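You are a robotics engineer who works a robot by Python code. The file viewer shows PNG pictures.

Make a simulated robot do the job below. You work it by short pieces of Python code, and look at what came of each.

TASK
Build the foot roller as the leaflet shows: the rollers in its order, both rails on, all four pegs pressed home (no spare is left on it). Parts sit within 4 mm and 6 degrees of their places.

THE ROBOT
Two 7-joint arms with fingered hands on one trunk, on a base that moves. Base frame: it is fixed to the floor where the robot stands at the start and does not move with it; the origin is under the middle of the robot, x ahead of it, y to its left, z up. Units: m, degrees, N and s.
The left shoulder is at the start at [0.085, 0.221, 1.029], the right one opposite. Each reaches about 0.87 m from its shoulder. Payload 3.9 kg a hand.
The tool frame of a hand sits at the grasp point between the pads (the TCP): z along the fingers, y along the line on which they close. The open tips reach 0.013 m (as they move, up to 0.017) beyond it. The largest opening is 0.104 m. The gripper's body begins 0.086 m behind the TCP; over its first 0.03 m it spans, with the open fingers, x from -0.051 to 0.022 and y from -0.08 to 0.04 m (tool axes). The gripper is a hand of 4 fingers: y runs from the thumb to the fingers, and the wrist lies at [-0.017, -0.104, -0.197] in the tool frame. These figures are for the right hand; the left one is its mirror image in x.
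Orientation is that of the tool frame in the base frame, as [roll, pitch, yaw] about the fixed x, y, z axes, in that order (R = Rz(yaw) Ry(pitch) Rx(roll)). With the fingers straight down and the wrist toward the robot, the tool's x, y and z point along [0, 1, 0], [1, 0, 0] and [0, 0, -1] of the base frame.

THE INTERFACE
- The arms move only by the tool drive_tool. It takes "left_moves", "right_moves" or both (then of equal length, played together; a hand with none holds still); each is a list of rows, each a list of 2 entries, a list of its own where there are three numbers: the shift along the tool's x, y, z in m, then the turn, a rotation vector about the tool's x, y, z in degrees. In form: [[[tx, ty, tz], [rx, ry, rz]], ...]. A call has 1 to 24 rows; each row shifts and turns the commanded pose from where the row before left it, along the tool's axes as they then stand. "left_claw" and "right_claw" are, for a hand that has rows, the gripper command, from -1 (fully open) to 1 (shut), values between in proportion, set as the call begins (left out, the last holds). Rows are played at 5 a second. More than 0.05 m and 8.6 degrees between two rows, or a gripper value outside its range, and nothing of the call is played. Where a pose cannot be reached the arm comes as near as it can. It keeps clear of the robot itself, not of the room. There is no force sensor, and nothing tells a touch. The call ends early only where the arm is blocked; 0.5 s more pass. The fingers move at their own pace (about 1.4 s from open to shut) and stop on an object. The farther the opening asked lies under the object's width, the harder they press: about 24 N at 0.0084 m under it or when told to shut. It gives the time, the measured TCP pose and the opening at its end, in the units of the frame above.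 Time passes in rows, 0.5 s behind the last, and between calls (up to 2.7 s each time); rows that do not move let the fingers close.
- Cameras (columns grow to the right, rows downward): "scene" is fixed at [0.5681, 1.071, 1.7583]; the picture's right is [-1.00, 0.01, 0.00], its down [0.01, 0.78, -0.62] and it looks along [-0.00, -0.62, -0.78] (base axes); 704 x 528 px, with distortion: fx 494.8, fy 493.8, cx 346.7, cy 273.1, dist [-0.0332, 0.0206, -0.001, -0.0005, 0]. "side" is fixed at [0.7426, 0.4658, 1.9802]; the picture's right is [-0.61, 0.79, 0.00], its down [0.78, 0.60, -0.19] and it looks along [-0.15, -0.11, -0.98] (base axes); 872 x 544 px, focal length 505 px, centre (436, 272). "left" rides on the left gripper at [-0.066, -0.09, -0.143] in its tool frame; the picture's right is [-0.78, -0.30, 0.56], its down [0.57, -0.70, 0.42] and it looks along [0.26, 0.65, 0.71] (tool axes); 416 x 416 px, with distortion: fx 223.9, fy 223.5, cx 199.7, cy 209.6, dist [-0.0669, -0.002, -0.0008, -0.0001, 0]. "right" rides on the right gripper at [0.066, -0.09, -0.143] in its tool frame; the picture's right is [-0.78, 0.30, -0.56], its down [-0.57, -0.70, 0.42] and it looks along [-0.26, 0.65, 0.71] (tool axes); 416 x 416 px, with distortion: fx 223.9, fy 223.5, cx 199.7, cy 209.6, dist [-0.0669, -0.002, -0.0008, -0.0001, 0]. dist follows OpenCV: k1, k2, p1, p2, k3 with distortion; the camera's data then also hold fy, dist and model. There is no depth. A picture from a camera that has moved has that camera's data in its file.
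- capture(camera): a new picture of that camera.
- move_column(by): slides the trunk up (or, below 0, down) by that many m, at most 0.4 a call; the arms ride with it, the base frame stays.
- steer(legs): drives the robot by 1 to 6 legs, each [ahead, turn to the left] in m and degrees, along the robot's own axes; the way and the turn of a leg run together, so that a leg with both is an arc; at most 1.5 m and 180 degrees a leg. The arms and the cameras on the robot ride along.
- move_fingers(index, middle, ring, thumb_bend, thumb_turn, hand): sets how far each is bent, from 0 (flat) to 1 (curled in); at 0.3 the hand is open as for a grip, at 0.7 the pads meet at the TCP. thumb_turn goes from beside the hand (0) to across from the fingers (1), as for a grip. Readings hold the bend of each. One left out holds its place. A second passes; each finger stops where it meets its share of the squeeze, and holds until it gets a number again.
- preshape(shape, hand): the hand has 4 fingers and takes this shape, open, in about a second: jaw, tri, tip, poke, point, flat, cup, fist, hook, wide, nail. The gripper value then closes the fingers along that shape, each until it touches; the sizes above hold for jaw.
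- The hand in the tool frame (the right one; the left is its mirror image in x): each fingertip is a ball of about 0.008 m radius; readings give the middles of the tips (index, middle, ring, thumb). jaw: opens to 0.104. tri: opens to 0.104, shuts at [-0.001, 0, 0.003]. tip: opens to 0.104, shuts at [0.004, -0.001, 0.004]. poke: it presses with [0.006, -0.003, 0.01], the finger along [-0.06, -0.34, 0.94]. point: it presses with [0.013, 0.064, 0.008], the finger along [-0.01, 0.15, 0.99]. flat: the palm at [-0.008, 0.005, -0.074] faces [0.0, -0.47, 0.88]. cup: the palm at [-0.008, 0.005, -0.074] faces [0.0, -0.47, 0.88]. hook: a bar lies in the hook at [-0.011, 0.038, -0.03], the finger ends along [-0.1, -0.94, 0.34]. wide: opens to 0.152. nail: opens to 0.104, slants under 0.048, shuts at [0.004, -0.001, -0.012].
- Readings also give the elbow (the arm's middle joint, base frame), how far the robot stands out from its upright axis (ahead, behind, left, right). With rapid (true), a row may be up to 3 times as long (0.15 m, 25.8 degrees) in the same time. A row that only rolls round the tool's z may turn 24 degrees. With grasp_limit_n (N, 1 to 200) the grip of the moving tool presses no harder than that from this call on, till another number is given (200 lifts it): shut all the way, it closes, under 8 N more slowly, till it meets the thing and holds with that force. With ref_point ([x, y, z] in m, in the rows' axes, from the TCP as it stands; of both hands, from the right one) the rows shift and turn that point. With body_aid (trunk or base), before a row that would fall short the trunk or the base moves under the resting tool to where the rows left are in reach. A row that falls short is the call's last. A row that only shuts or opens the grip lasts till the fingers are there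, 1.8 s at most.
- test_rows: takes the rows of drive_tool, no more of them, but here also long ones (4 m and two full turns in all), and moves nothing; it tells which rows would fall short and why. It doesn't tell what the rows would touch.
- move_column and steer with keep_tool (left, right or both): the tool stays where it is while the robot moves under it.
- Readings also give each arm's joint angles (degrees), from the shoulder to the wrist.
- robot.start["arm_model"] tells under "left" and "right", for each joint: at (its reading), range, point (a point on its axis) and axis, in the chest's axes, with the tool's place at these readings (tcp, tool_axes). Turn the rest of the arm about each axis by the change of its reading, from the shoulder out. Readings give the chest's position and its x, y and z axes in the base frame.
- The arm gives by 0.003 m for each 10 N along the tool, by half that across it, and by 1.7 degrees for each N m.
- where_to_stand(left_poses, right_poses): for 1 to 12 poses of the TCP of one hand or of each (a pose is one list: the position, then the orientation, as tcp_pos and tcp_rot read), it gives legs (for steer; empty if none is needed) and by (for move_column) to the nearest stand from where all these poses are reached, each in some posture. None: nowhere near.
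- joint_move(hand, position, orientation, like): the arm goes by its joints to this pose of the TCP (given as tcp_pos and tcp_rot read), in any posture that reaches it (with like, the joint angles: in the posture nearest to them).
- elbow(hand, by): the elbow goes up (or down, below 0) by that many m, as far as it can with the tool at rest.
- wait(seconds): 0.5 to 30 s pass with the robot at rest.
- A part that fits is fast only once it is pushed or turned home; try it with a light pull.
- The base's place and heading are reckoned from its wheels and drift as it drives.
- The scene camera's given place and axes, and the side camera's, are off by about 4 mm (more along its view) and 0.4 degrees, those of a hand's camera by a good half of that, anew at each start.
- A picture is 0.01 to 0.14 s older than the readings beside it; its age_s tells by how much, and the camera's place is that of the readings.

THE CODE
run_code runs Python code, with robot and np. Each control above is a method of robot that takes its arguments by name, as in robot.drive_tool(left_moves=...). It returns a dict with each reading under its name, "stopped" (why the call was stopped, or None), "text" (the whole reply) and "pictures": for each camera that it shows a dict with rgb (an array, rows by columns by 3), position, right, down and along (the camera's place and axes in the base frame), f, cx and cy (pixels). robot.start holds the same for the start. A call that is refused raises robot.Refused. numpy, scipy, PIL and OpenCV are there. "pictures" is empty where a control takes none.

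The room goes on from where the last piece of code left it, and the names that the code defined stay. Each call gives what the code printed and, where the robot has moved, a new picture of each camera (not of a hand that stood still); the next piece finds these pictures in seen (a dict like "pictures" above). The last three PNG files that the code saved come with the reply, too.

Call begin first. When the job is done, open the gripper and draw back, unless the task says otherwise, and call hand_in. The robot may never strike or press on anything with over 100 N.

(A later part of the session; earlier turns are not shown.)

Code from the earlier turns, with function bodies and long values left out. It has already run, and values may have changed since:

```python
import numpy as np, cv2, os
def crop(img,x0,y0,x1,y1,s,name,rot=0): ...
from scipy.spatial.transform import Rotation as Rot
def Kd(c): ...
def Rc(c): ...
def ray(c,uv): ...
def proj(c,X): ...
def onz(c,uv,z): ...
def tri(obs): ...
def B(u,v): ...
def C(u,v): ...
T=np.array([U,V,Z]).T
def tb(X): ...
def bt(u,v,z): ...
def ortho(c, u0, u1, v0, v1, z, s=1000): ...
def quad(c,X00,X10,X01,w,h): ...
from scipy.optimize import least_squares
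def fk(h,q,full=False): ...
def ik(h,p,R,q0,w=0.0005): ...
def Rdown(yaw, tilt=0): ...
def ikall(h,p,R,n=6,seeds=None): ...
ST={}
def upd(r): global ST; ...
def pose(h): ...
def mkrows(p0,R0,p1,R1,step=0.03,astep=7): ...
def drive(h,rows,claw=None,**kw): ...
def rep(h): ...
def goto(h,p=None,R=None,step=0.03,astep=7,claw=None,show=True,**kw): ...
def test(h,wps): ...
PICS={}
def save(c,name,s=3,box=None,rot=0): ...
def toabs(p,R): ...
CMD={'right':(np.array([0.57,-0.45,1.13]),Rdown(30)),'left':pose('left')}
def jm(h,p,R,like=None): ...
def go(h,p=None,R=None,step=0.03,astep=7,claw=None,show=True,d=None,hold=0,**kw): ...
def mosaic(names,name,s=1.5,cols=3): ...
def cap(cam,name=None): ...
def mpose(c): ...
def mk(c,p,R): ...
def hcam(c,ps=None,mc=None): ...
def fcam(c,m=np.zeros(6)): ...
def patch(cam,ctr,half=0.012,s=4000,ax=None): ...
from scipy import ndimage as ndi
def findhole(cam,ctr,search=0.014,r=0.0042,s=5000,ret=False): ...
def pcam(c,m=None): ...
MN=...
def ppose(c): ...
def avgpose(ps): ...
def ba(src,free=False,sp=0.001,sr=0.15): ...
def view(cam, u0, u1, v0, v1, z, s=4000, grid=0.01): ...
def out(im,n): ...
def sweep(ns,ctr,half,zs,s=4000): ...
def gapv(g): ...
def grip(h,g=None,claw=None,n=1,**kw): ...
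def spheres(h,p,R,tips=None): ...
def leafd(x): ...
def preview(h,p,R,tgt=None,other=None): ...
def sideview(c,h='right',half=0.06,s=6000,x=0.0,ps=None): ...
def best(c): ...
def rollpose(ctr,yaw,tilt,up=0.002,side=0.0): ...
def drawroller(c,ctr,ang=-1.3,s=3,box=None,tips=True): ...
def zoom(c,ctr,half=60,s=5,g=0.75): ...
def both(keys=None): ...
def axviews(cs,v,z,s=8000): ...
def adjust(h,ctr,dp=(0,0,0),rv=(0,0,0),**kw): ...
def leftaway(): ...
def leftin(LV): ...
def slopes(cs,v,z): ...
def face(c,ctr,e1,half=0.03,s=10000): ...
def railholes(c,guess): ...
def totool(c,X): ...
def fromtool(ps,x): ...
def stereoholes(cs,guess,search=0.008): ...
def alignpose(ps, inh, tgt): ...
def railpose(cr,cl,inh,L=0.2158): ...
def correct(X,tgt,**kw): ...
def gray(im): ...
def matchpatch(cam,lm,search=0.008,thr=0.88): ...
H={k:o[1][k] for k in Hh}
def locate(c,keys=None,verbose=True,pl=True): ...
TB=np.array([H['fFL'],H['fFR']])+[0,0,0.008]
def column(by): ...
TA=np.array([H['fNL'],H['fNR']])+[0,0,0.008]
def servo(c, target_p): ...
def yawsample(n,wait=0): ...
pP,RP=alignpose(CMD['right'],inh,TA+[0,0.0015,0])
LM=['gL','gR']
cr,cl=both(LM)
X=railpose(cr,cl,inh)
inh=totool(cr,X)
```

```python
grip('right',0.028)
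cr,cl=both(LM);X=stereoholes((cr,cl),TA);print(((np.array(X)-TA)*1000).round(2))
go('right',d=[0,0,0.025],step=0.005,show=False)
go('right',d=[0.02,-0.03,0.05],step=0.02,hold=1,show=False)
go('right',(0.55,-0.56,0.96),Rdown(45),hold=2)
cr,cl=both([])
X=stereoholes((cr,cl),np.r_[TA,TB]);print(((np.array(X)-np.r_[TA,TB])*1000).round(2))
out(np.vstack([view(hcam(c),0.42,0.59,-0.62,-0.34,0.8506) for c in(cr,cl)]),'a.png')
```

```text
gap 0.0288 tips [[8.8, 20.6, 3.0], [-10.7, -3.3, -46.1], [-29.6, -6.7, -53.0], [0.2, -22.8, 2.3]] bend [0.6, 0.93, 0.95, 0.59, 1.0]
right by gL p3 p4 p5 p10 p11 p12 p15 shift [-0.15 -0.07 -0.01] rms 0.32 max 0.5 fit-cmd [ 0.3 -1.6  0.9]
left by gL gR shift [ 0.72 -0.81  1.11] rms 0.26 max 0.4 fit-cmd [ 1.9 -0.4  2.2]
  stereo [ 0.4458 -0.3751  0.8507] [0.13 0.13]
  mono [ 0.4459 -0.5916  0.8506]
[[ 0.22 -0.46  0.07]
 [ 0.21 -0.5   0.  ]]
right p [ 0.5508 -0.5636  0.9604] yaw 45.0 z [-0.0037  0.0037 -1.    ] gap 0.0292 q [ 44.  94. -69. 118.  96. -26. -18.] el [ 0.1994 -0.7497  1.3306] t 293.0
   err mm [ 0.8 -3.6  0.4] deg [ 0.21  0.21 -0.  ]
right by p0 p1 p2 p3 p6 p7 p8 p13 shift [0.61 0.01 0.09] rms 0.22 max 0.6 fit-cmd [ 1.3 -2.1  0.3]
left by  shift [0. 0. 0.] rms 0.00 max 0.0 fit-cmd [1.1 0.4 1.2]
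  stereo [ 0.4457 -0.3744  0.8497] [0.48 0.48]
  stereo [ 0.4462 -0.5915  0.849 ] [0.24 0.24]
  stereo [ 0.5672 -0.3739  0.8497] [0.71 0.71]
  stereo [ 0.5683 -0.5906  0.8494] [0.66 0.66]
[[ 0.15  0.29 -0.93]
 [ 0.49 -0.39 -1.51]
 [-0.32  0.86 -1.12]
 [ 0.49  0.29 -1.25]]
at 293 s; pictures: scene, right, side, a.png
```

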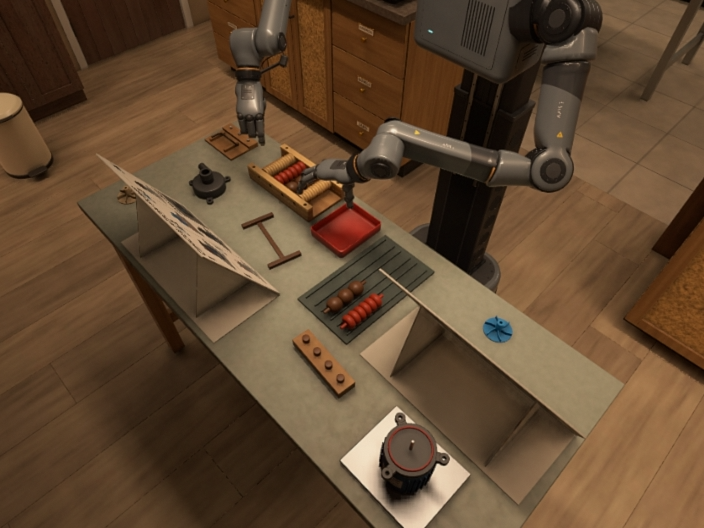

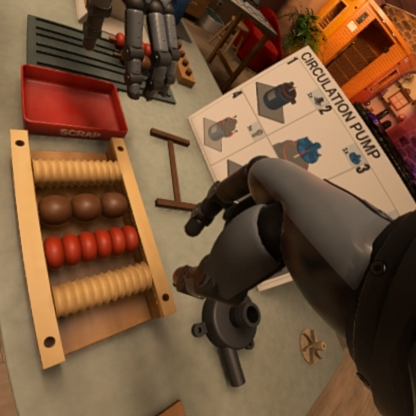

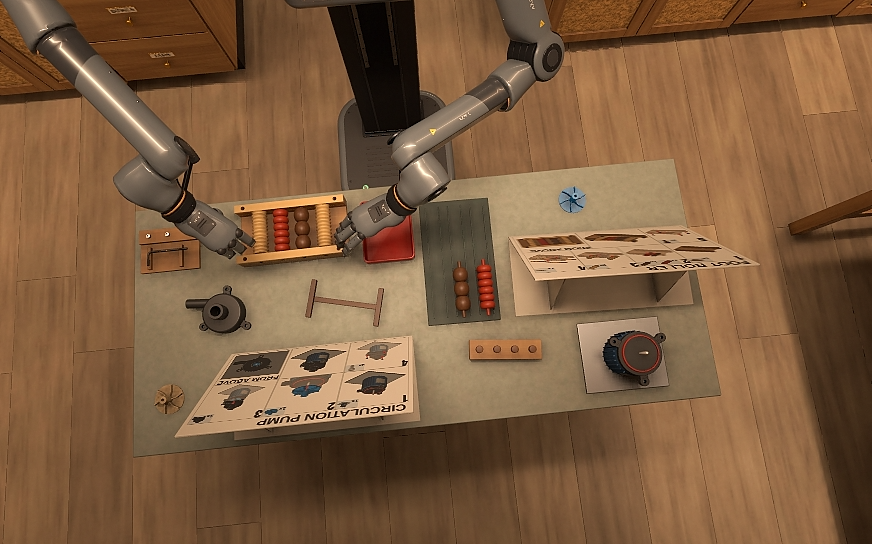

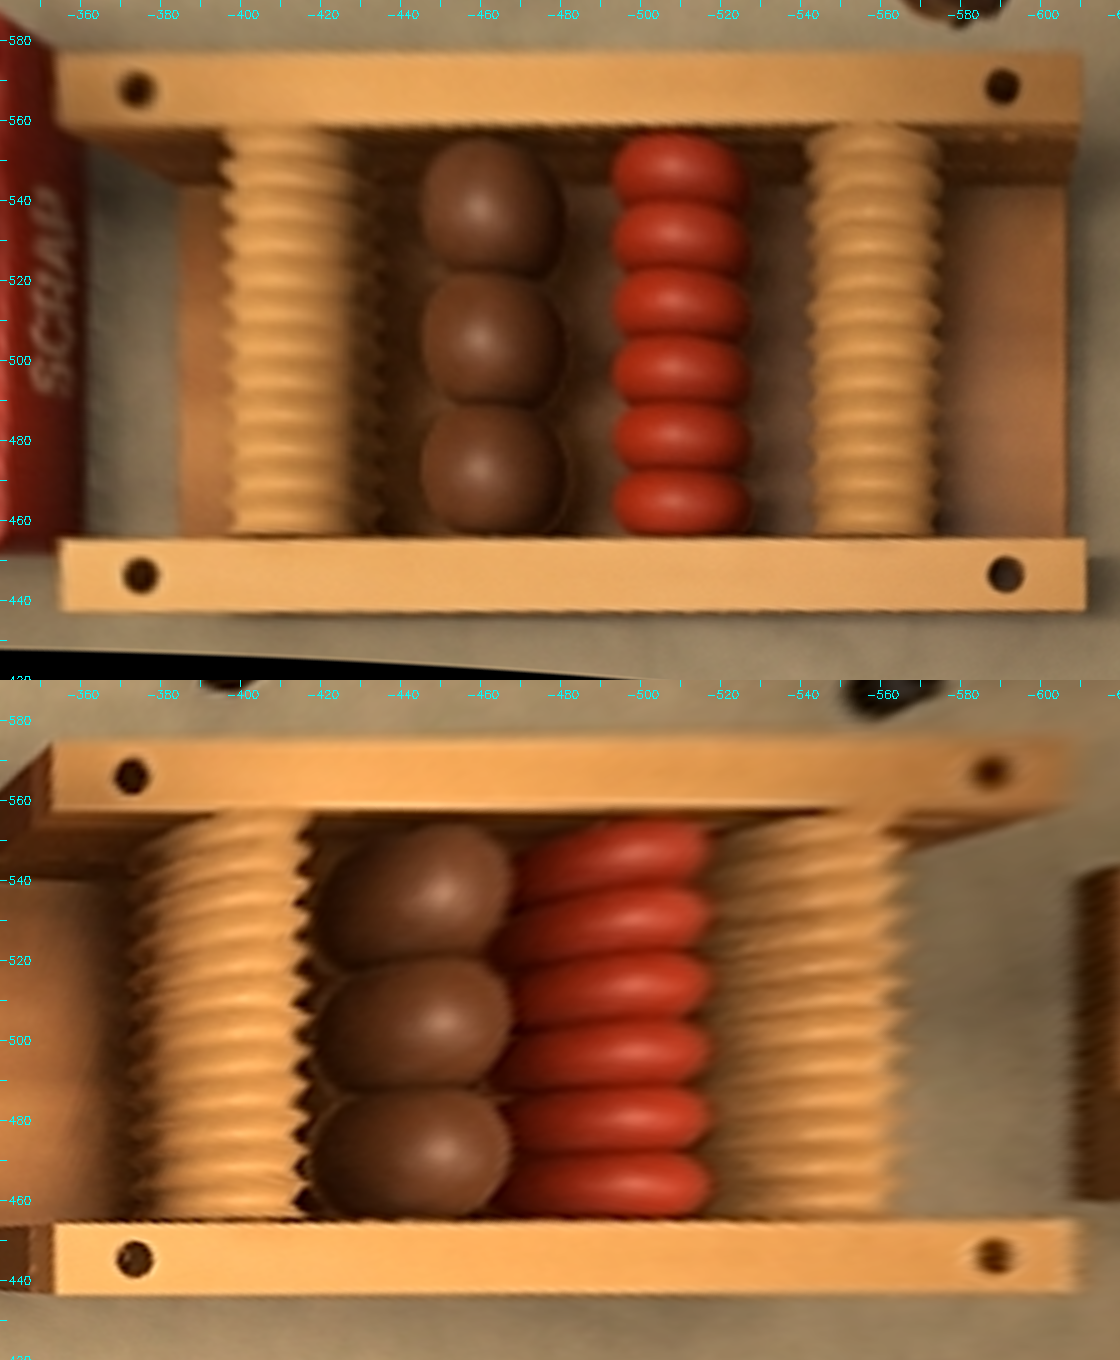

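```python
locate(cr,['gL','gR']);locate(cl,['gL','gR'])
X=stereoholes((cr,cl),TA);print(((np.array(X)-TA)*1000).round(2))
H['nL'],H['nR']=np.array(X[0]),np.array(X[1])
for k in('nL','nR','gL','gR'): H[k][2]=0.8507
zs=np.arange(0.815,0.85,0.0005)
out(np.vstack([view(hcam(PICS[n]),0.78,0.88,-0.13,0.09,0.832,5000) for n in('r5','r1','l3')]),'a.png')
def ikbase(h,p,R,base,q0):
    u0,v0,hd,zc=base;Q=Rot.from_euler('z',hd,degrees=True).as_matrix()
    q,e,mg=ik(h,Q.T@(np.array(p)-[u0,v0,zc]),Q.T@R,np.array(q0,float));return q,e,mg,Q@fk(h,q,True)[2][3]+[u0,v0,zc]
for base in[(0.139,-0.160,44,1.30),(0.11,-0.19,44,1.25)]:
    for p,yw in[((0.835,0.04,0.83),72),((0.83,0.0,0.83),68),((0.826,-0.04,0.83),60),((0.822,-0.08,0.83),50)]:
        q,e,mg,el=ikbase('right',p,Rdown(yw),base,[55,40,-55,80,60,-60,10]);print(base,p,yw,q.round(),round(e,4),round(mg),el)
        preview('right',p,Rdown(yw));preview('right',np.array(p)+[0,0,0.035],Rdown(yw))
```

```text
right by gL gR p0 p1 p2 p3 p6 p7 p8 p13 shift [ 0.32 -0.37  0.62] rms 0.36 max 0.9 fit-cmd [ 1.1 -2.5  0.9]
left by gL gR shift [ 0.72 -0.88  1.03] rms 0.18 max 0.2 fit-cmd [ 1.9 -0.5  2.2]
  stereo [ 0.4458 -0.3752  0.8508] [0.19 0.19]
  stereo [ 0.4464 -0.5919  0.8504] [0.41 0.41]
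[[ 0.27 -0.56  0.19]
 [ 0.71 -0.83 -0.18]]
(0.139, -0.16, 44, 1.3) (0.835, 0.04, 0.83) 72 [ 29.  49. -39.  72.  69. -39. -17.] 0.0 70 [ 0.5879 -0.3057  1.1394]
cam [ 0.744 -0.028  0.977] lowest 0.817 leaf 0.048 otherhand 0.192
cam [ 0.744 -0.028  1.012] lowest 0.852 leaf 0.035 otherhand 0.180
(0.139, -0.16, 44, 1.3) (0.83, 0.0, 0.83) 68 [ 23.  57. -42.  80.  67. -35.  -8.] 0.0 64 [ 0.5862 -0.3471  1.1535]
cam [ 0.734 -0.062  0.977] lowest 0.817 leaf 0.067 otherhand 0.170
cam [ 0.734 -0.062  1.012] lowest 0.852 leaf 0.059 otherhand 0.157
(0.139, -0.16, 44, 1.3) (0.826, -0.04, 0.83) 60 [ 19.  65. -46.  87.  58. -28.  12.] 0.0 57 [ 0.5841 -0.3833  1.1763]
cam [ 0.722 -0.088  0.977] lowest 0.817 leaf 0.071 otherhand 0.152
cam [ 0.722 -0.088  1.012] lowest 0.852 leaf 0.080 otherhand 0.138
(0.139, -0.16, 44, 1.3) (0.822, -0.08, 0.83) 50 [ 16.  72. -53.  92.  40. -23.  41.] 0.0 52 [ 0.5818 -0.4104  1.2031]
cam [ 0.712 -0.109  0.977] lowest 0.817 leaf 0.063 otherhand 0.136
cam [ 0.712 -0.109  1.012] lowest 0.852 leaf 0.076 otherhand 0.122
(0.11, -0.19, 44, 1.25) (0.835, 0.04, 0.83) 72 [ 36.  47. -37.  67.  71. -46. -19.] 0.0 65 [ 0.5722 -0.3041  1.1044]
cam [ 0.744 -0.028  0.977] lowest 0.817 leaf 0.048 otherhand 0.192
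cam [ 0.744 -0.028  1.012] lowest 0.852 leaf 0.035 otherhand 0.180
(0.11, -0.19, 44, 1.25) (0.83, 0.0, 0.83) 68 [ 29.  54. -37.  76.  68. -43. -10.] 0.0 68 [ 0.5683 -0.3496  1.1085]
cam [ 0.734 -0.062  0.977] lowest 0.817 leaf 0.067 otherhand 0.170
cam [ 0.734 -0.062  1.012] lowest 0.852 leaf 0.059 otherhand 0.157
(0.11, -0.19, 44, 1.25) (0.826, -0.04, 0.83) 60 [ 23.  61. -38.  85.  62. -39.   5.] 0.0 59 [ 0.5621 -0.3916  1.121 ]
cam [ 0.722 -0.088  0.977] lowest 0.817 leaf 0.071 otherhand 0.152
cam [ 0.722 -0.088  1.012] lowest 0.852 leaf 0.080 otherhand 0.138
(0.11, -0.19, 44, 1.25) (0.822, -0.08, 0.83) 50 [ 17.  68. -40.  92.  51. -34.  26.] 0.0 52 [ 0.5553 -0.4267  1.1407]
cam [ 0.712 -0.109  0.977] lowest 0.817 leaf 0.063 otherhand 0.136
cam [ 0.712 -0.109  1.012] lowest 0.852 leaf 0.076 otherhand 0.122
at 293 s; pictures: a.png
```

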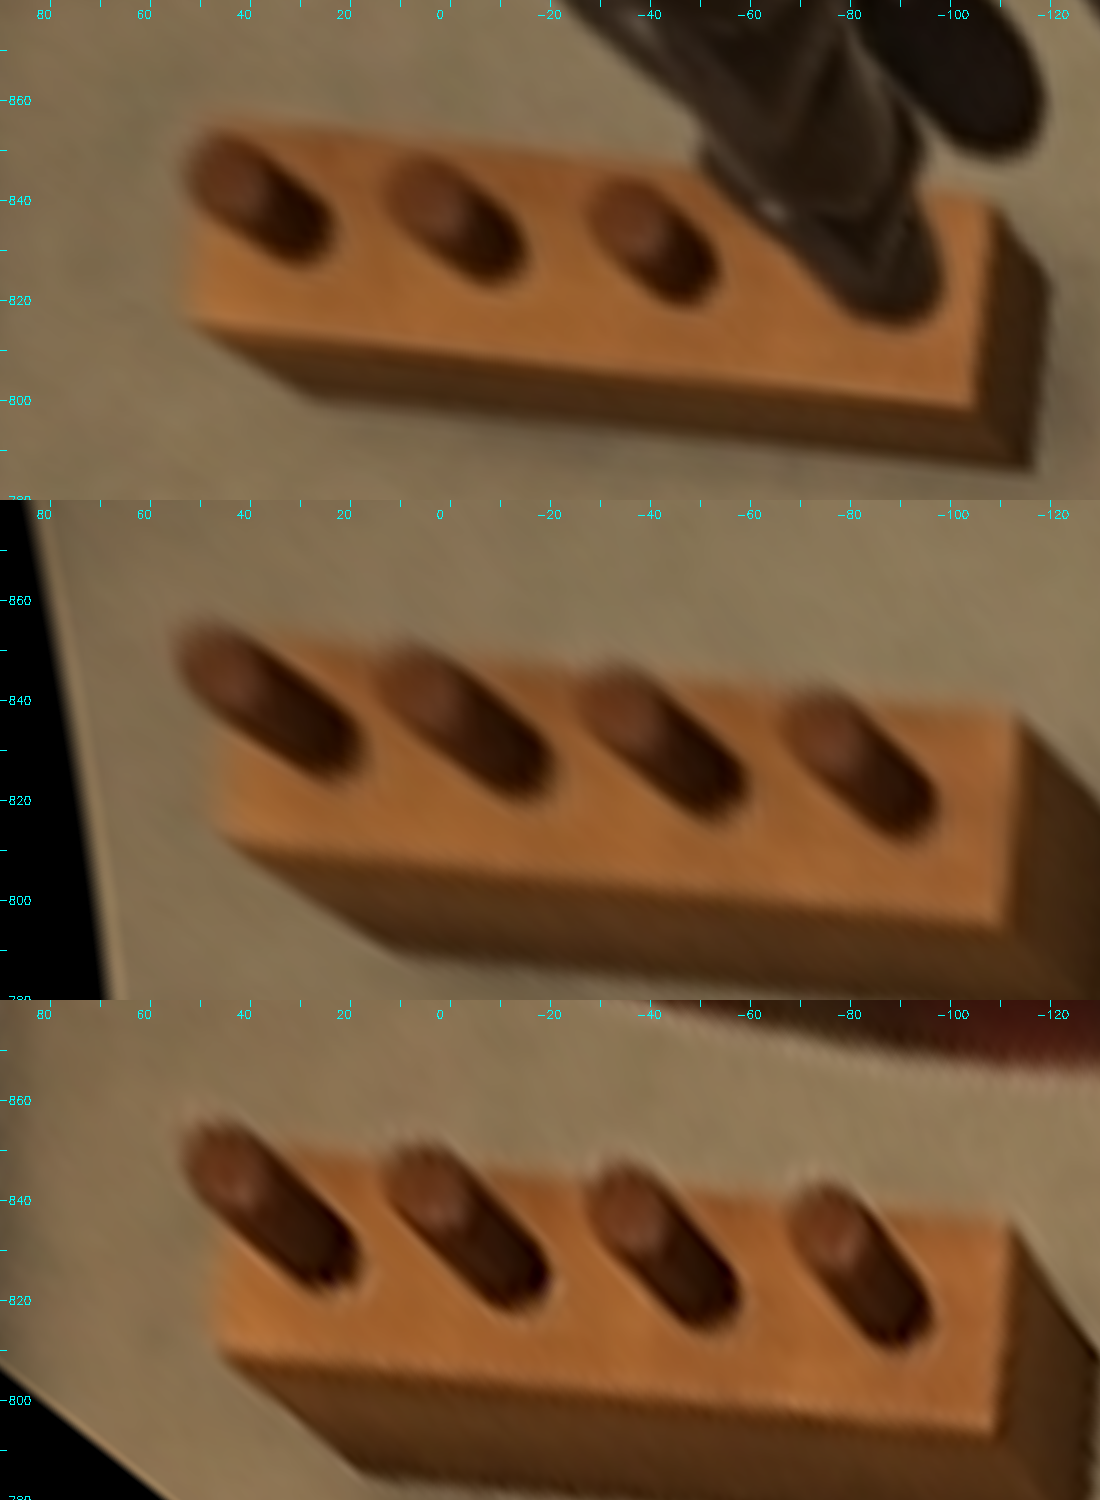

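```python
T0=np.zeros(3)
def tb(X): return (np.array(X)-T0)@T
def pose(h):
    return tb(ST[h+'_tcp_pos']),T.T@Rot.from_euler('xyz',ST[h+'_tcp_rot'],degrees=True).as_matrix()
def mpose(c):
    h=c['cam'];s=c['st']
    return tb(s[h+'_tcp_pos']),T.T@Rot.from_euler('xyz',s[h+'_tcp_rot'],degrees=True).as_matrix()
def ppose(c):
    h=c['cam'];R=T.T@Rc(c)@MN[h][1].T;return tb(c['position'])-R@MN[h][0],R
def toabs(p,R): return (T@np.array(p,float)+T0).tolist(),Rot.from_matrix(T@R).as_euler('xyz',degrees=True).tolist()
def basepose():
    x,y,hd=ST['robot x, y, heading'];p=tb([x,y,0]);return p[0],p[1],hd-np.degrees(np.arctan2(T[1,0],T[0,0]))
def steer(legs):
    r=upd(robot.steer(legs=legs))
    for h in CMD: CMD[h]=pose(h)
    print('base',np.round(basepose(),4));rep('left');rep('right');return r
print(basepose())
HOME=basepose()
go('left',(0.52,-0.2,1.02),Rdown(-45,5),show=False)
go('left',(0.50,-0.03,1.10),Rdown(-20,0))
go('right',(0.52,-0.58,1.04),Rdown(25),show=False)
r=upd(robot.preshape(shape='tri',hand='right'));grip('right',0.030)
r=steer([[0,45],[0.10,0]])
```

```text
(np.float64(0.05394273699474787), np.float64(-0.2447449716041485), np.float64(-1.1000000000000014))
left p [ 0.5005 -0.029   1.102 ] yaw -20.1 z [ 0.0037 -0.0051 -1.    ] gap 0.104 q [   7.    7.   -0.  144.   18. -112.   -2.] el [0.1952 0.0078 1.0242] t 296.4
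   err mm [0.5 1.  2. ] deg [-0.29 -0.21 -0.1 ]
gap 0.0298 tips [[9.1, 22.5, 4.5], [-11.0, 21.8, 3.2], [-29.6, -6.7, -53.0], [-0.4, -23.4, 2.5]] bend [0.58, 0.59, 0.95, 0.58, 1.0]
base [ 0.1306 -0.1746 43.1   ]
left p [0.2967 0.2889 1.1028] yaw 24.2 z [ 0.0025  0.003  -1.    ] gap 0.104 q [   7.    7.   -1.  144.   18. -113.   -2.] el [0.054  0.1052 1.0222] t 304.4
right p [ 0.6988 -0.0906  1.042 ] yaw 69.4 z [-0.0022 -0.001  -1.    ] gap 0.0295 q [ 42. 112. -67. 134.  75. -24.  22.] el [ 0.5381 -0.4743  1.4004] t 304.4
at 304 s; pictures: scene, right, left, side
```

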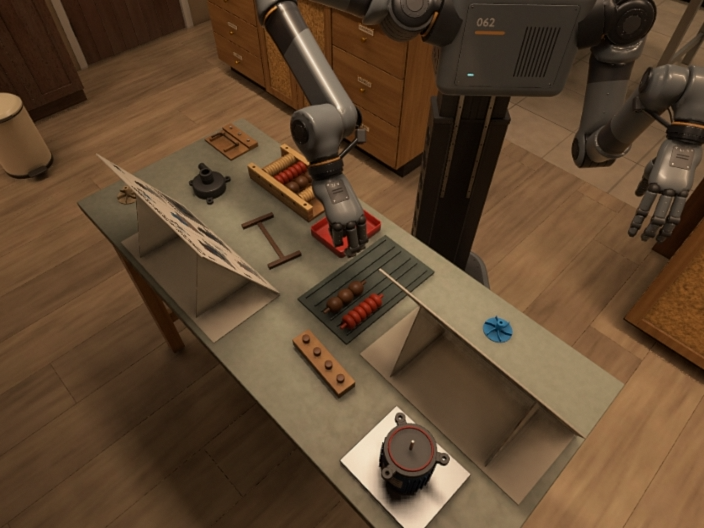

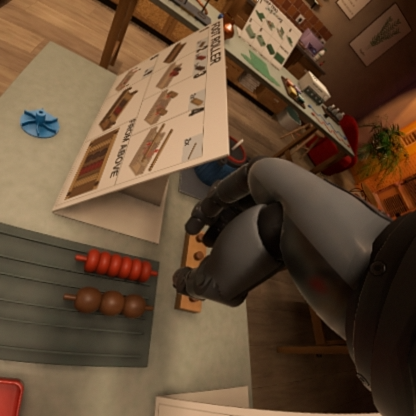

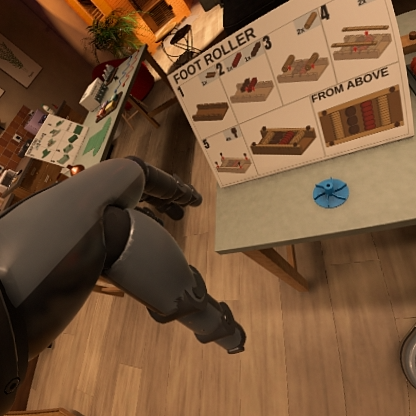

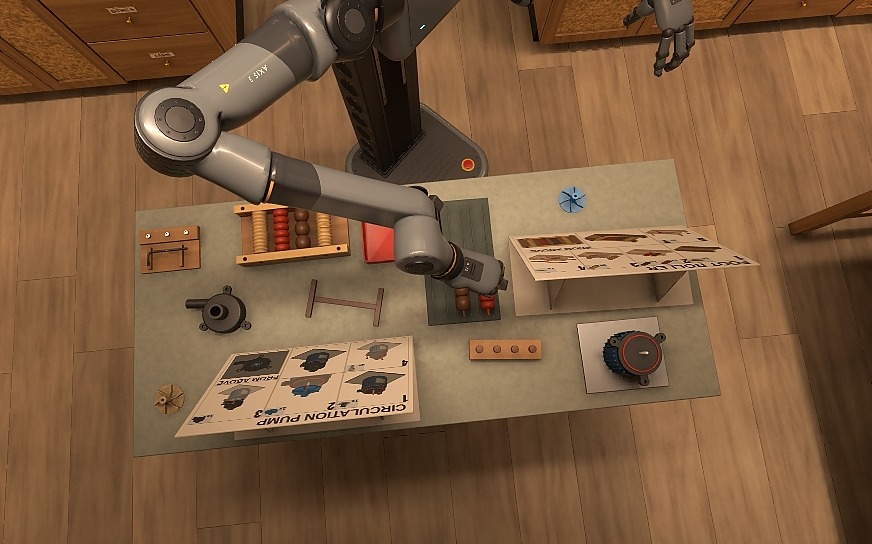

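```python
pv=[((0.82,-0.07,0.95),Rdown(70)),((0.88,-0.03,0.90),Rdown(65)),((0.88,0.03,0.89),Rdown(80)),((0.86,-0.06,0.875),Rdown(50))]
ok=True
for p,R in pv: preview('right',p,R)
test('right',pv)
```

```text
cam [ 0.726 -0.135  1.097] lowest 0.935 leaf 0.097 otherhand 0.526
cam [ 0.781 -0.087  1.047] lowest 0.886 leaf 0.063 otherhand 0.530
cam [ 0.799 -0.051  1.037] lowest 0.876 leaf 0.079 otherhand 0.522
cam [ 0.75  -0.089  1.022] lowest 0.861 leaf 0.070 otherhand 0.513
every row is in reach
right fingertips at the last pose, as now bent (base frame): [[0.654, 0.571, 0.87], [0.674, 0.571, 0.87], [0.695, 0.543, 0.928], [0.666, 0.524, 0.871]]
at 304 s; pictures: scene, side
```

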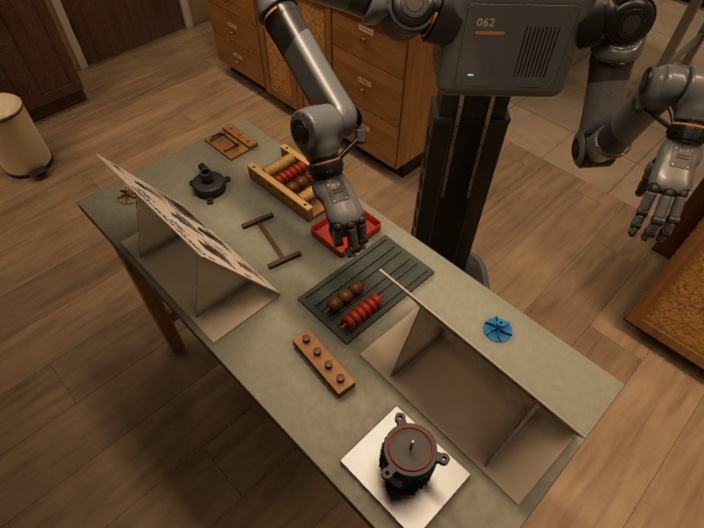

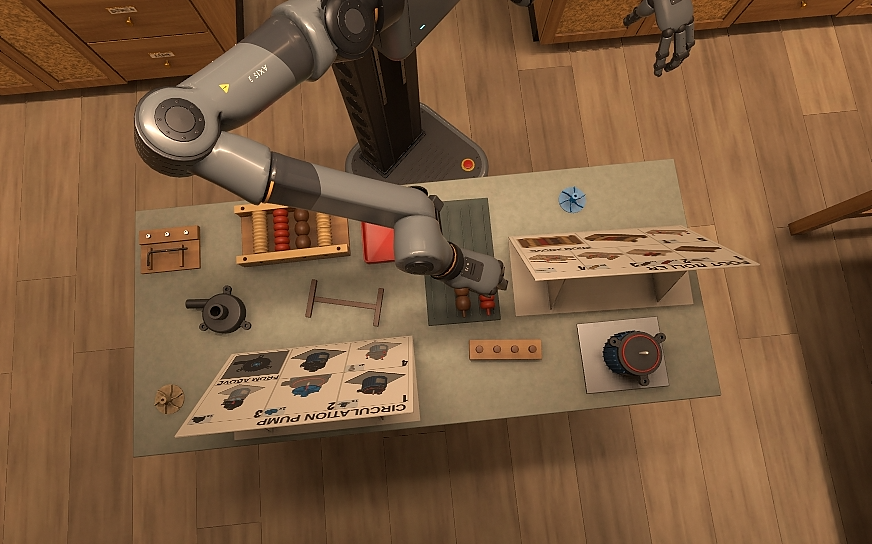

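```python
for i,(p,R) in enumerate(pv):
    go('right',p,R,step=0.02,hold=2);best(cap('right','q%d'%i))
out(np.vstack([np.hstack([view(hcam(PICS['q%d'%i]),0.80,0.875,-0.11,0.07,0.833,5000) for i in ii]) for ii in((0,1),(2,3))]),'a.png')
mosaic(['q0','q1','q2','q3'],'b.png',1.7,2)
```

```text
right p [ 0.8201 -0.0691  0.9492] yaw 69.9 z [-0.0021  0.0045 -1.    ] gap 0.0295 q [ 43.  87. -67. 100.  92. -26.  -7.] el [ 0.5975 -0.417   1.3067] t 306.5
   err mm [ 0.1  0.9 -0.8] deg [ 0.26  0.12 -0.1 ]
right p [ 0.8778 -0.0297  0.8983] yaw 65.1 z [-0.0007 -0.0016 -1.    ] gap 0.0295 q [ 46.  69. -67.  76.  92. -29. -10.] el [ 0.6175 -0.3488  1.2428] t 308.1
   err mm [-2.2  0.3 -1.7] deg [-0.09  0.04  0.1 ]
right p [0.88   0.0308 0.8886] yaw 80.1 z [-0.004  -0.0028 -1.    ] gap 0.0295 q [ 51.  52. -59.  54. 104. -43. -42.] el [ 0.6169 -0.2726  1.2159] t 309.6
   err mm [-0.   0.8 -1.4] deg [-0.16  0.23  0.1 ]
right p [ 0.8598 -0.059   0.8724] yaw 50.1 z [-0.0056 -0.0067 -1.    ] gap 0.0295 q [ 40.  74. -72.  86.  57. -22.  36.] el [ 0.6041 -0.3821  1.2447] t 311.1
   err mm [-0.2  1.  -2.6] deg [-0.38  0.32  0.1 ]
at 311 s; pictures: scene, right, side, a.png, b.png
```

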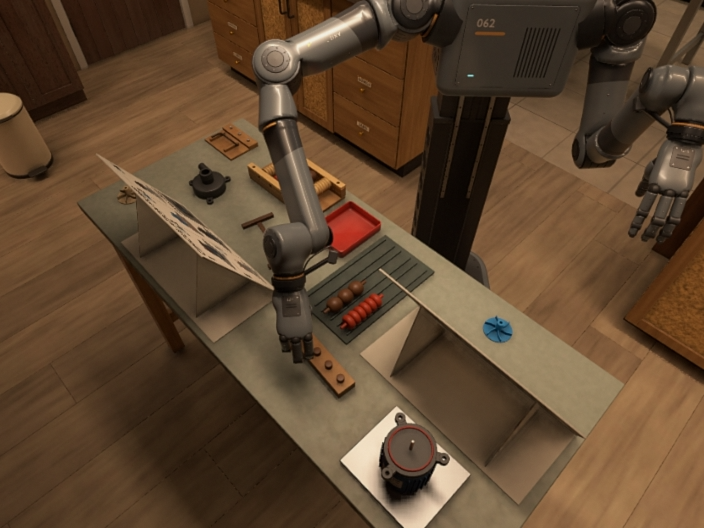

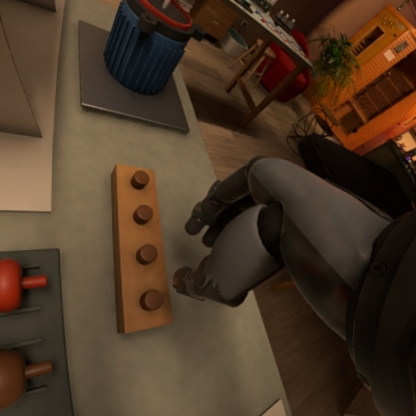

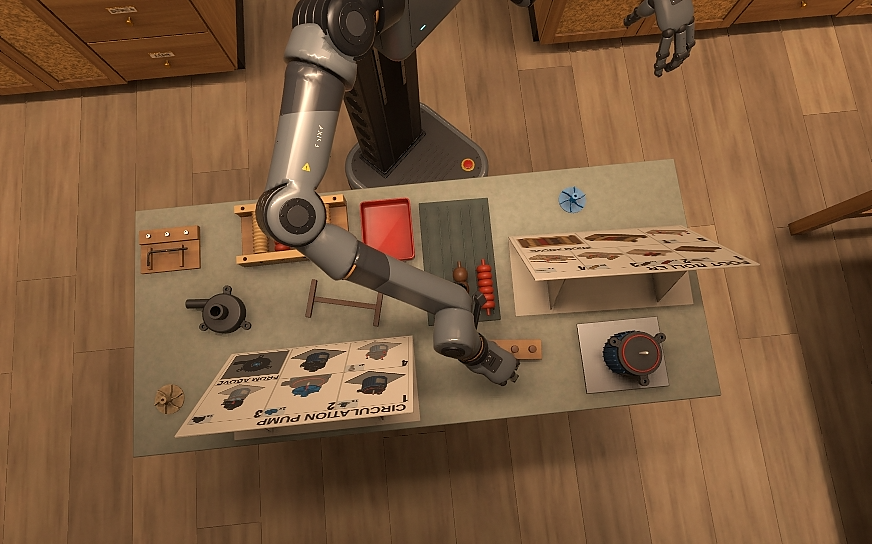

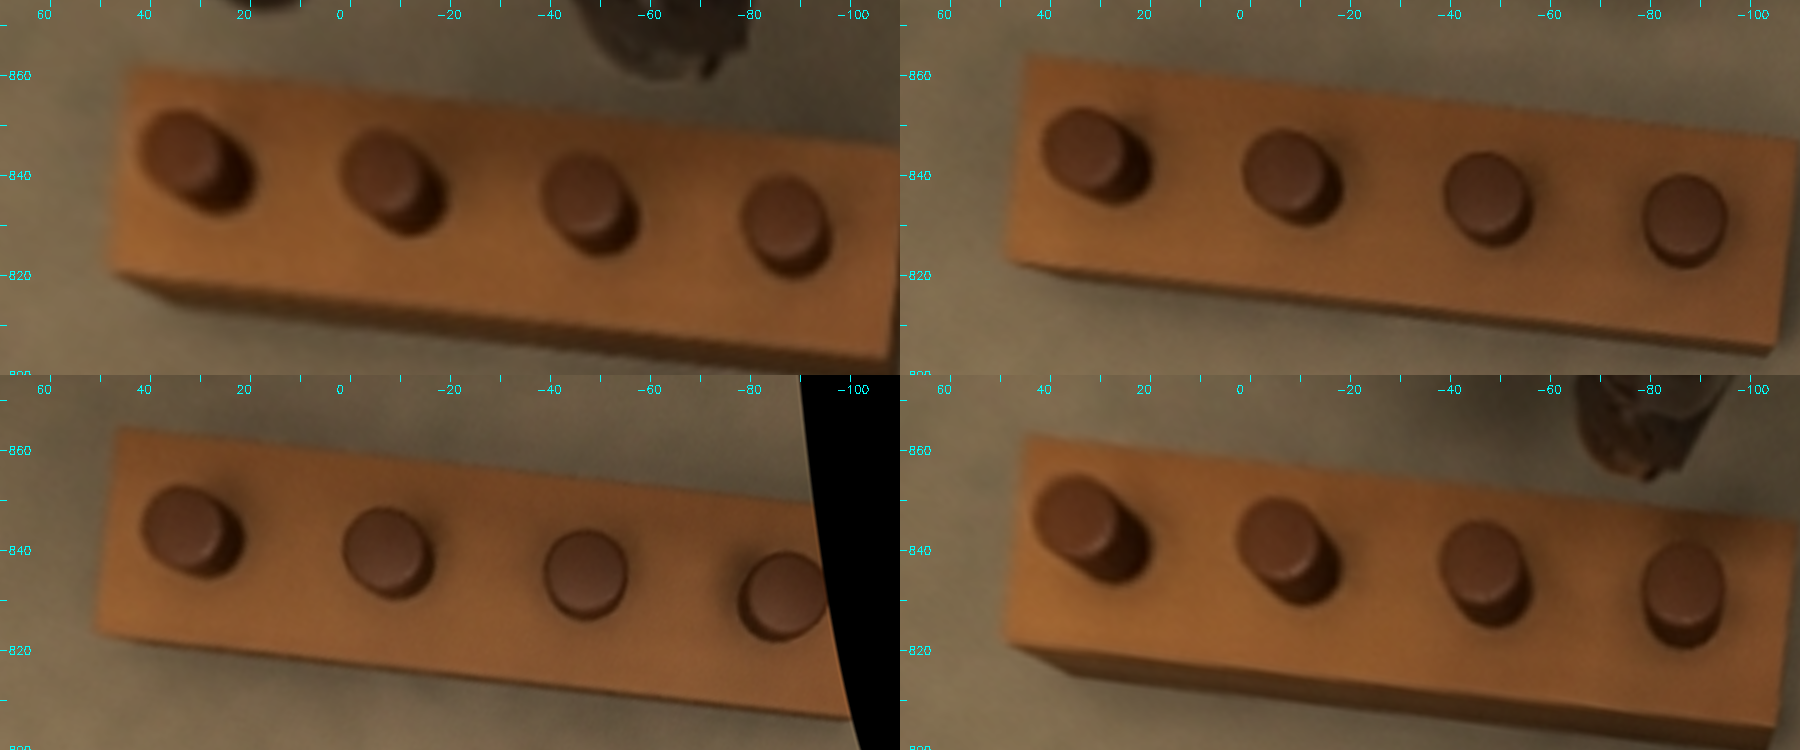

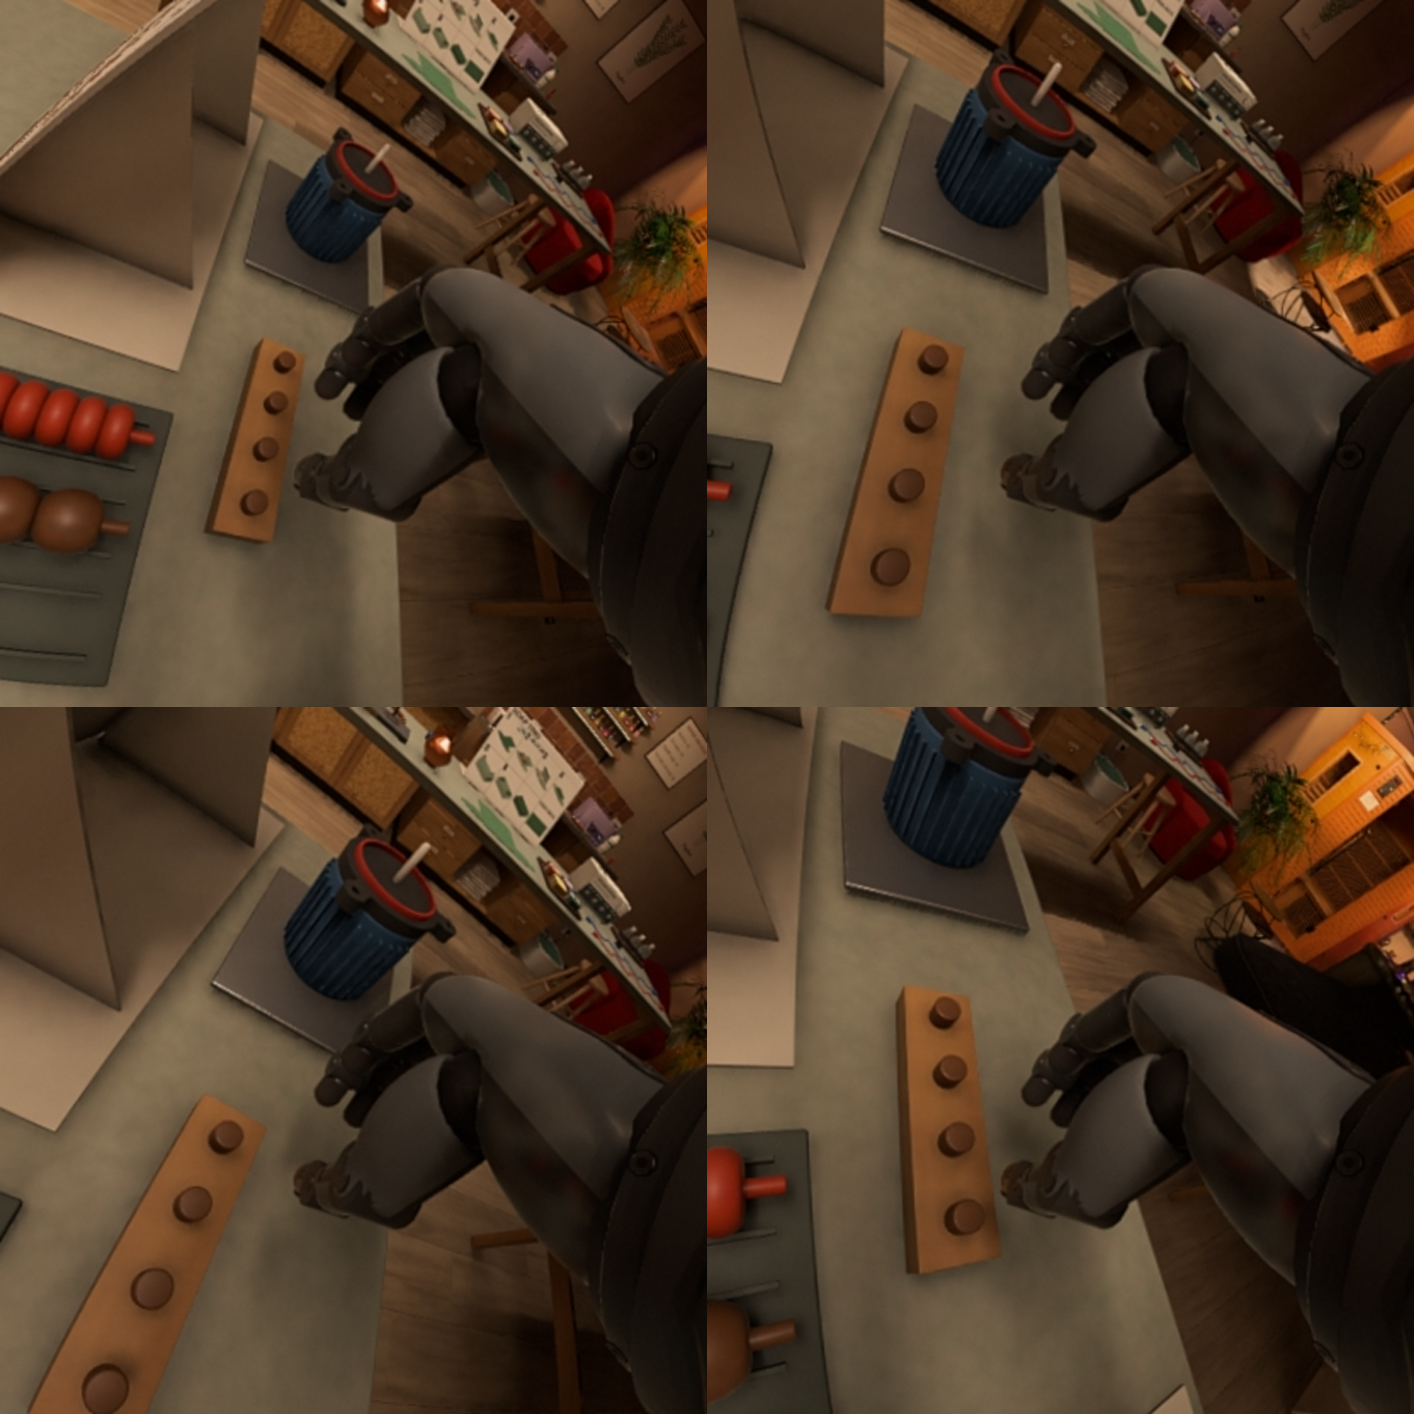

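```python
def lum(c):
    if 'L' not in c: c['L']=np.log(c['rgb'][...,0].astype(float)+0.5*c['rgb'][...,1]+15)
    return c['L']
def cylsil(cam,top,bot,r,n=28):
    # silhouette points and outward normals (3D) of a cylinder
    a=np.array(top)-np.array(bot);a/=np.linalg.norm(a);w=cam['position']-np.array(top);e1=w-a*(w@a);e1/=np.linalg.norm(e1);e2=np.cross(a,e1)
    up=(w@a)>0;t=np.linspace(-np.pi/2,np.pi/2,n//2)
    far=-np.outer(np.cos(t),e1)+np.outer(np.sin(t),e2);near=-far
    A,B=(top,bot) if up else (bot,top)
    Pp=[A+r*far,B+r*near];N=[far,near]
    for sg in(1,-1):
        k=np.linspace(0.2,0.8,4)[:,None];Pp.append(A+(B-A)*k+sg*r*e2);N.append(np.tile(sg*e2,(4,1)))
    return np.vstack(Pp),np.vstack(N)
def edgeobs(c,cam,Pp,N,rng=2.5,sign=1):
    p=proj(cam,Pp);q=proj(cam,Pp+N*0.0005)-p
    # true image normal: perpendicular to the outline tangent
    w=Pp-cam['position'];w/=np.linalg.norm(w,axis=1)[:,None]
    q/=np.linalg.norm(q,axis=1)[:,None]+1e-9
    s=np.arange(-rng,rng+0.01,0.1);pr=ndi.map_coordinates(lum(c),[p[:,1:2]+q[:,1:2]*s,p[:,0:1]+q[:,0:1]*s],order=3,mode='nearest')
    pr=np.exp(pr);g=np.gradient(pr,axis=1)*10*sign/pr.mean(1)[:,None];i=g.argmax(1);m=g.max(1)
    good=(i>1)&(i<len(s)-2)&(m>0.06)&(p.min(1)>3)&(p.max(1)<412)
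    return p+q*s[i][:,None],q,good
def fitpegs(cs,PG,zt,zb,r,free=True,it=4):
    ks=list(PG);x=np.r_[np.concatenate([PG[k][:2] for k in ks]),zt,zb,r,np.zeros(3*len(cs))]
    def cams(x): return [hcam(c,(c['fit'][0]+x[2*len(ks)+3+3*j:][:3],c['fit'][1])) for j,c in enumerate(cs)]
    def sil(x,cm,i):
        zt,zb,r=x[2*len(ks):2*len(ks)+3];return cylsil(cm,np.r_[x[2*i:2*i+2],zt],np.r_[x[2*i:2*i+2],zb],r)
    x0=x.copy()
    for k_ in range(it):
        cm=cams(x);ob={(j,i):edgeobs(c,cm[j],*sil(x,cm[j],i),rng=3 if k_<2 else 1.5) for j,c in enumerate(cs) for i in range(len(ks))}
        def f(x):
            cm=cams(x);o=[(((proj(cm[j],sil(x,cm[j],i)[0])-e)*q).sum(1))[g]/0.4 for (j,i),(e,q,g) in ob.items()]
            n=2*len(ks);return np.r_[np.concatenate(o),x[n+3:]/0.0004,(x[n:n+3]-x0[n:n+3])/(0.01 if free else 0.0003)]
        s=least_squares(f,x,x_scale=0.001,loss='soft_l1');x=s.x
    n=2*len(ks);print('pegs',x[:n].reshape(-1,2).round(4).tolist(),'zt zb r',x[n:n+3].round(4),'cam shifts',(x[n+3:]*1000).round(1),'rms',np.sqrt(np.mean(s.fun**2)).round(2),len(s.fun))
    return {k:x[2*i:2*i+2] for i,k in enumerate(ks)},x[n:n+3]
PG={4:np.array([0.8452,0.0335]),3:np.array([0.841,-0.0065]),2:np.array([0.8365,-0.0465]),1:np.array([0.832,-0.0868])}
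PG,PD=fitpegs([PICS['q%d'%i] for i in range(4)],PG,0.834,0.821,0.0083)
# block top height from its corner
for ct in[(0.823,0.048),(0.864,0.045)]: print(sweep(['q0','q1','q2','q3'],ct,0.006,np.arange(0.81,0.845,0.0005)))
```

```text
pegs [[0.8441, 0.0321], [0.8398, -0.0075], [0.8354, -0.0472], [0.831, -0.0868]] zt zb r [0.836  0.8252 0.0084] cam shifts [ 0.5  0.1  0.1 -0.3  0.1  0.5  0.2 -0.1 -0.1 -0.4 -0.2 -0.7] rms 0.47 582
(np.float64(0.8234999999999986), np.float64(0.8766987804726133))
(np.float64(0.828499999999998), np.float64(0.8886527995618906))
at 311 s; pictures: none, as the robot has not moved
```

```python
PC=np.array([-0.0012,0.001,0.0])
def pegpose(xy,yaw,z): R=Rdown(yaw);return np.r_[xy,z]-R@PC,R
def pegfix(c,ks):
    # offset of the true tool pose from the commanded one, from the pegs in view
    best(c);base=c['fit'];d=np.zeros(3)
    for it in range(4):
        cm=hcam(c,(base[0]+d,base[1]));sl={k:cylsil(cm,np.r_[PG[k],PD[0]],np.r_[PG[k],PD[1]],PD[2]) for k in ks}
        ob={k:edgeobs(c,cm,*sl[k],rng=4 if it<2 else 1.5) for k in ks}
        def f(d):
            cm=hcam(c,(base[0]+d,base[1]));return np.r_[np.concatenate([(((proj(cm,sl[k][0])-e)*q).sum(1))[g]/0.5 for k,(e,q,g) in ob.items()]),d/np.array([0.003,0.003,0.0005])]
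        s=least_squares(f,d,x_scale=0.001,loss='soft_l1');d=s.x
    c['fit']=(base[0]+d,base[1]);print('shift',(d*1000).round(2),'n',len(s.fun),'rms',np.sqrt(np.mean(s.fun**2)).round(2),'fit-cmd',((c['fit'][0]-c['cmd'][0])*1000).round(2));return c
def drawpegs(c,ks,ctr,half=60,s=7):
    cam=hcam(c);im=zoom(c,ctr,half,s);x,y=ctr
    for k in ks:
        for p in proj(cam,cylsil(cam,np.r_[PG[k],PD[0]],np.r_[PG[k],PD[1]],PD[2])[0]):
            cv2.circle(im,(int((p[0]-x+half+0.5)*s),int((p[1]-y+half+0.5)*s)),1,(0,255,0),-1)
    return im
pG,RG=pegpose(PG[4],74,0.8368)
preview('right',pG+[0,0,0.022],RG)
go('right',pG+[0.01,-0.02,0.04],RG,step=0.02,show=False)
go('right',pG+[0,0,0.02],RG,step=0.01,hold=2)
c=pegfix(cap('right'),[4,3,2]);out(drawpegs(c,[4,3,2],[170,290],80,5),'a.png')
```

```text
cam [ 0.754 -0.04   1.006] lowest 0.844 leaf 0.052 otherhand 0.487
right p [0.8432 0.0323 0.8549] yaw 73.7 z [-0.006  -0.0019 -1.    ] gap 0.0295 q [ 51.  59. -74.  69.  98. -27. -20.] el [ 0.6225 -0.2989  1.2247] t 313.5
   err mm [ 0.5  0.7 -1.9] deg [-0.11  0.34 -0.3 ]
shift [-0.69 -0.06  0.18] n 92 rms 0.43 fit-cmd [-0.2   0.56 -0.92]
at 313 s; pictures: scene, right, side, a.png
```

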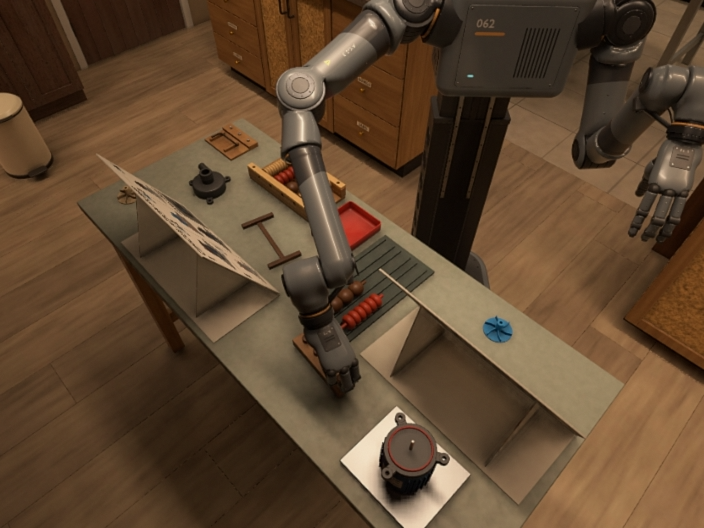

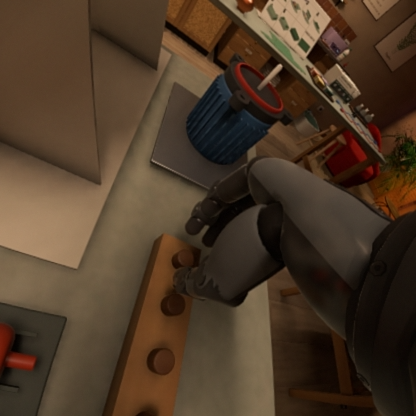

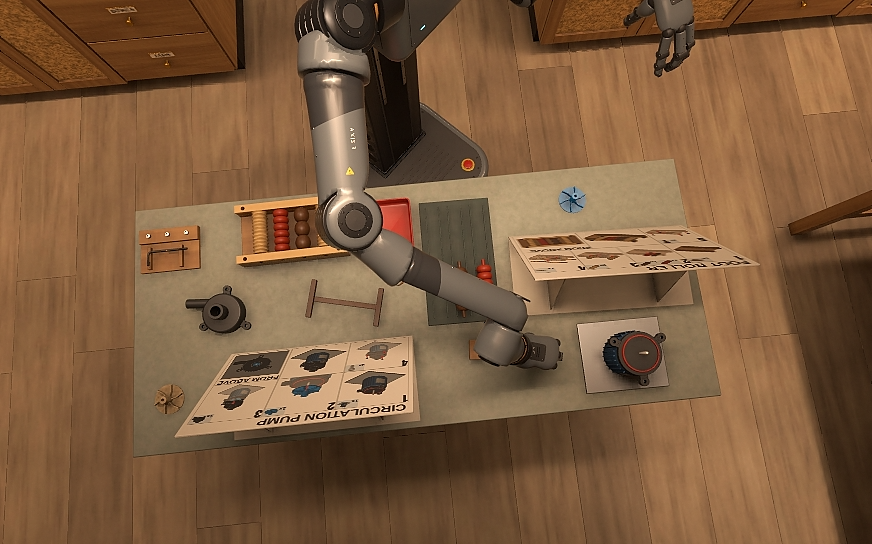

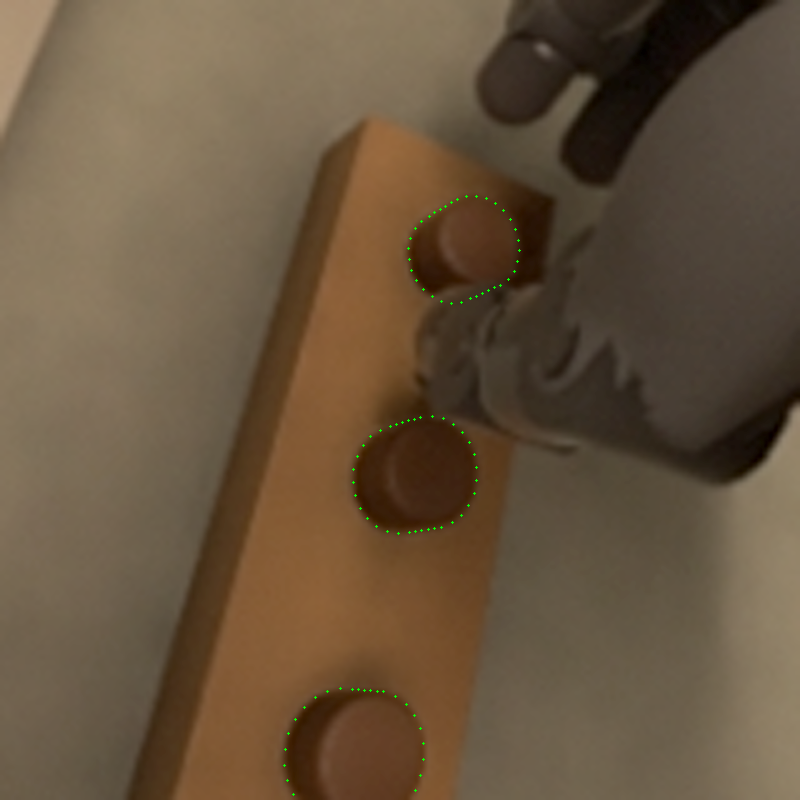

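```python
grip('right',0.025)
pG2=servo(c,pG)
go('right',pG2,RG,step=0.004,hold=2)
c1=pegfix(cap('right'),[4,3,2])
grip('right',claw=1,grasp_limit_n=8,n=2)
c2=pegfix(cap('right'),[3,2]);rep('right')
out(np.hstack([drawpegs(c,[4,3],[195,260],55,7) for c in(c1,c2)]),'a.png')
```

```text
gap 0.0226 tips [[8.7, 20.5, 3.9], [-10.9, 19.8, 4.4], [-29.6, -6.7, -53.0], [0.8, -21.3, 3.0]] bend [0.6, 0.6, 0.95, 0.62, 1.0]
right p [0.8418 0.0302 0.8362] yaw 74.0 z [-0.0048 -0.0041 -1.    ] gap 0.0217 q [ 50.  56. -73.  65.  99. -27. -24.] el [ 0.6137 -0.2908  1.2146] t 315.8
   err mm [-1.1 -0.7 -1.5] deg [-0.23  0.27  0.  ]
shift [-1.42  0.02  1.64] n 91 rms 1.16 fit-cmd [-1.9  -0.26  1.07]
gap 0.0091 tips [[8.8, 11.3, 3.6], [-11.1, 13.2, 3.9], [-30.0, -6.9, -60.3], [0.2, -12.2, 3.0]] bend [0.68, 0.66, 0.99, 0.67, 1.0]
shift [-1.93  0.63  2.81] n 74 rms 1.24 fit-cmd [-2.22  0.36  2.21]
right p [0.8421 0.0303 0.8361] yaw 74.0 z [-0.0043 -0.0024 -1.    ] gap 0.0091 q [ 50.  56. -73.  65.  99. -27. -24.] el [ 0.6176 -0.2906  1.21  ] t 317.4
at 317 s; pictures: scene, right, side, a.png
```

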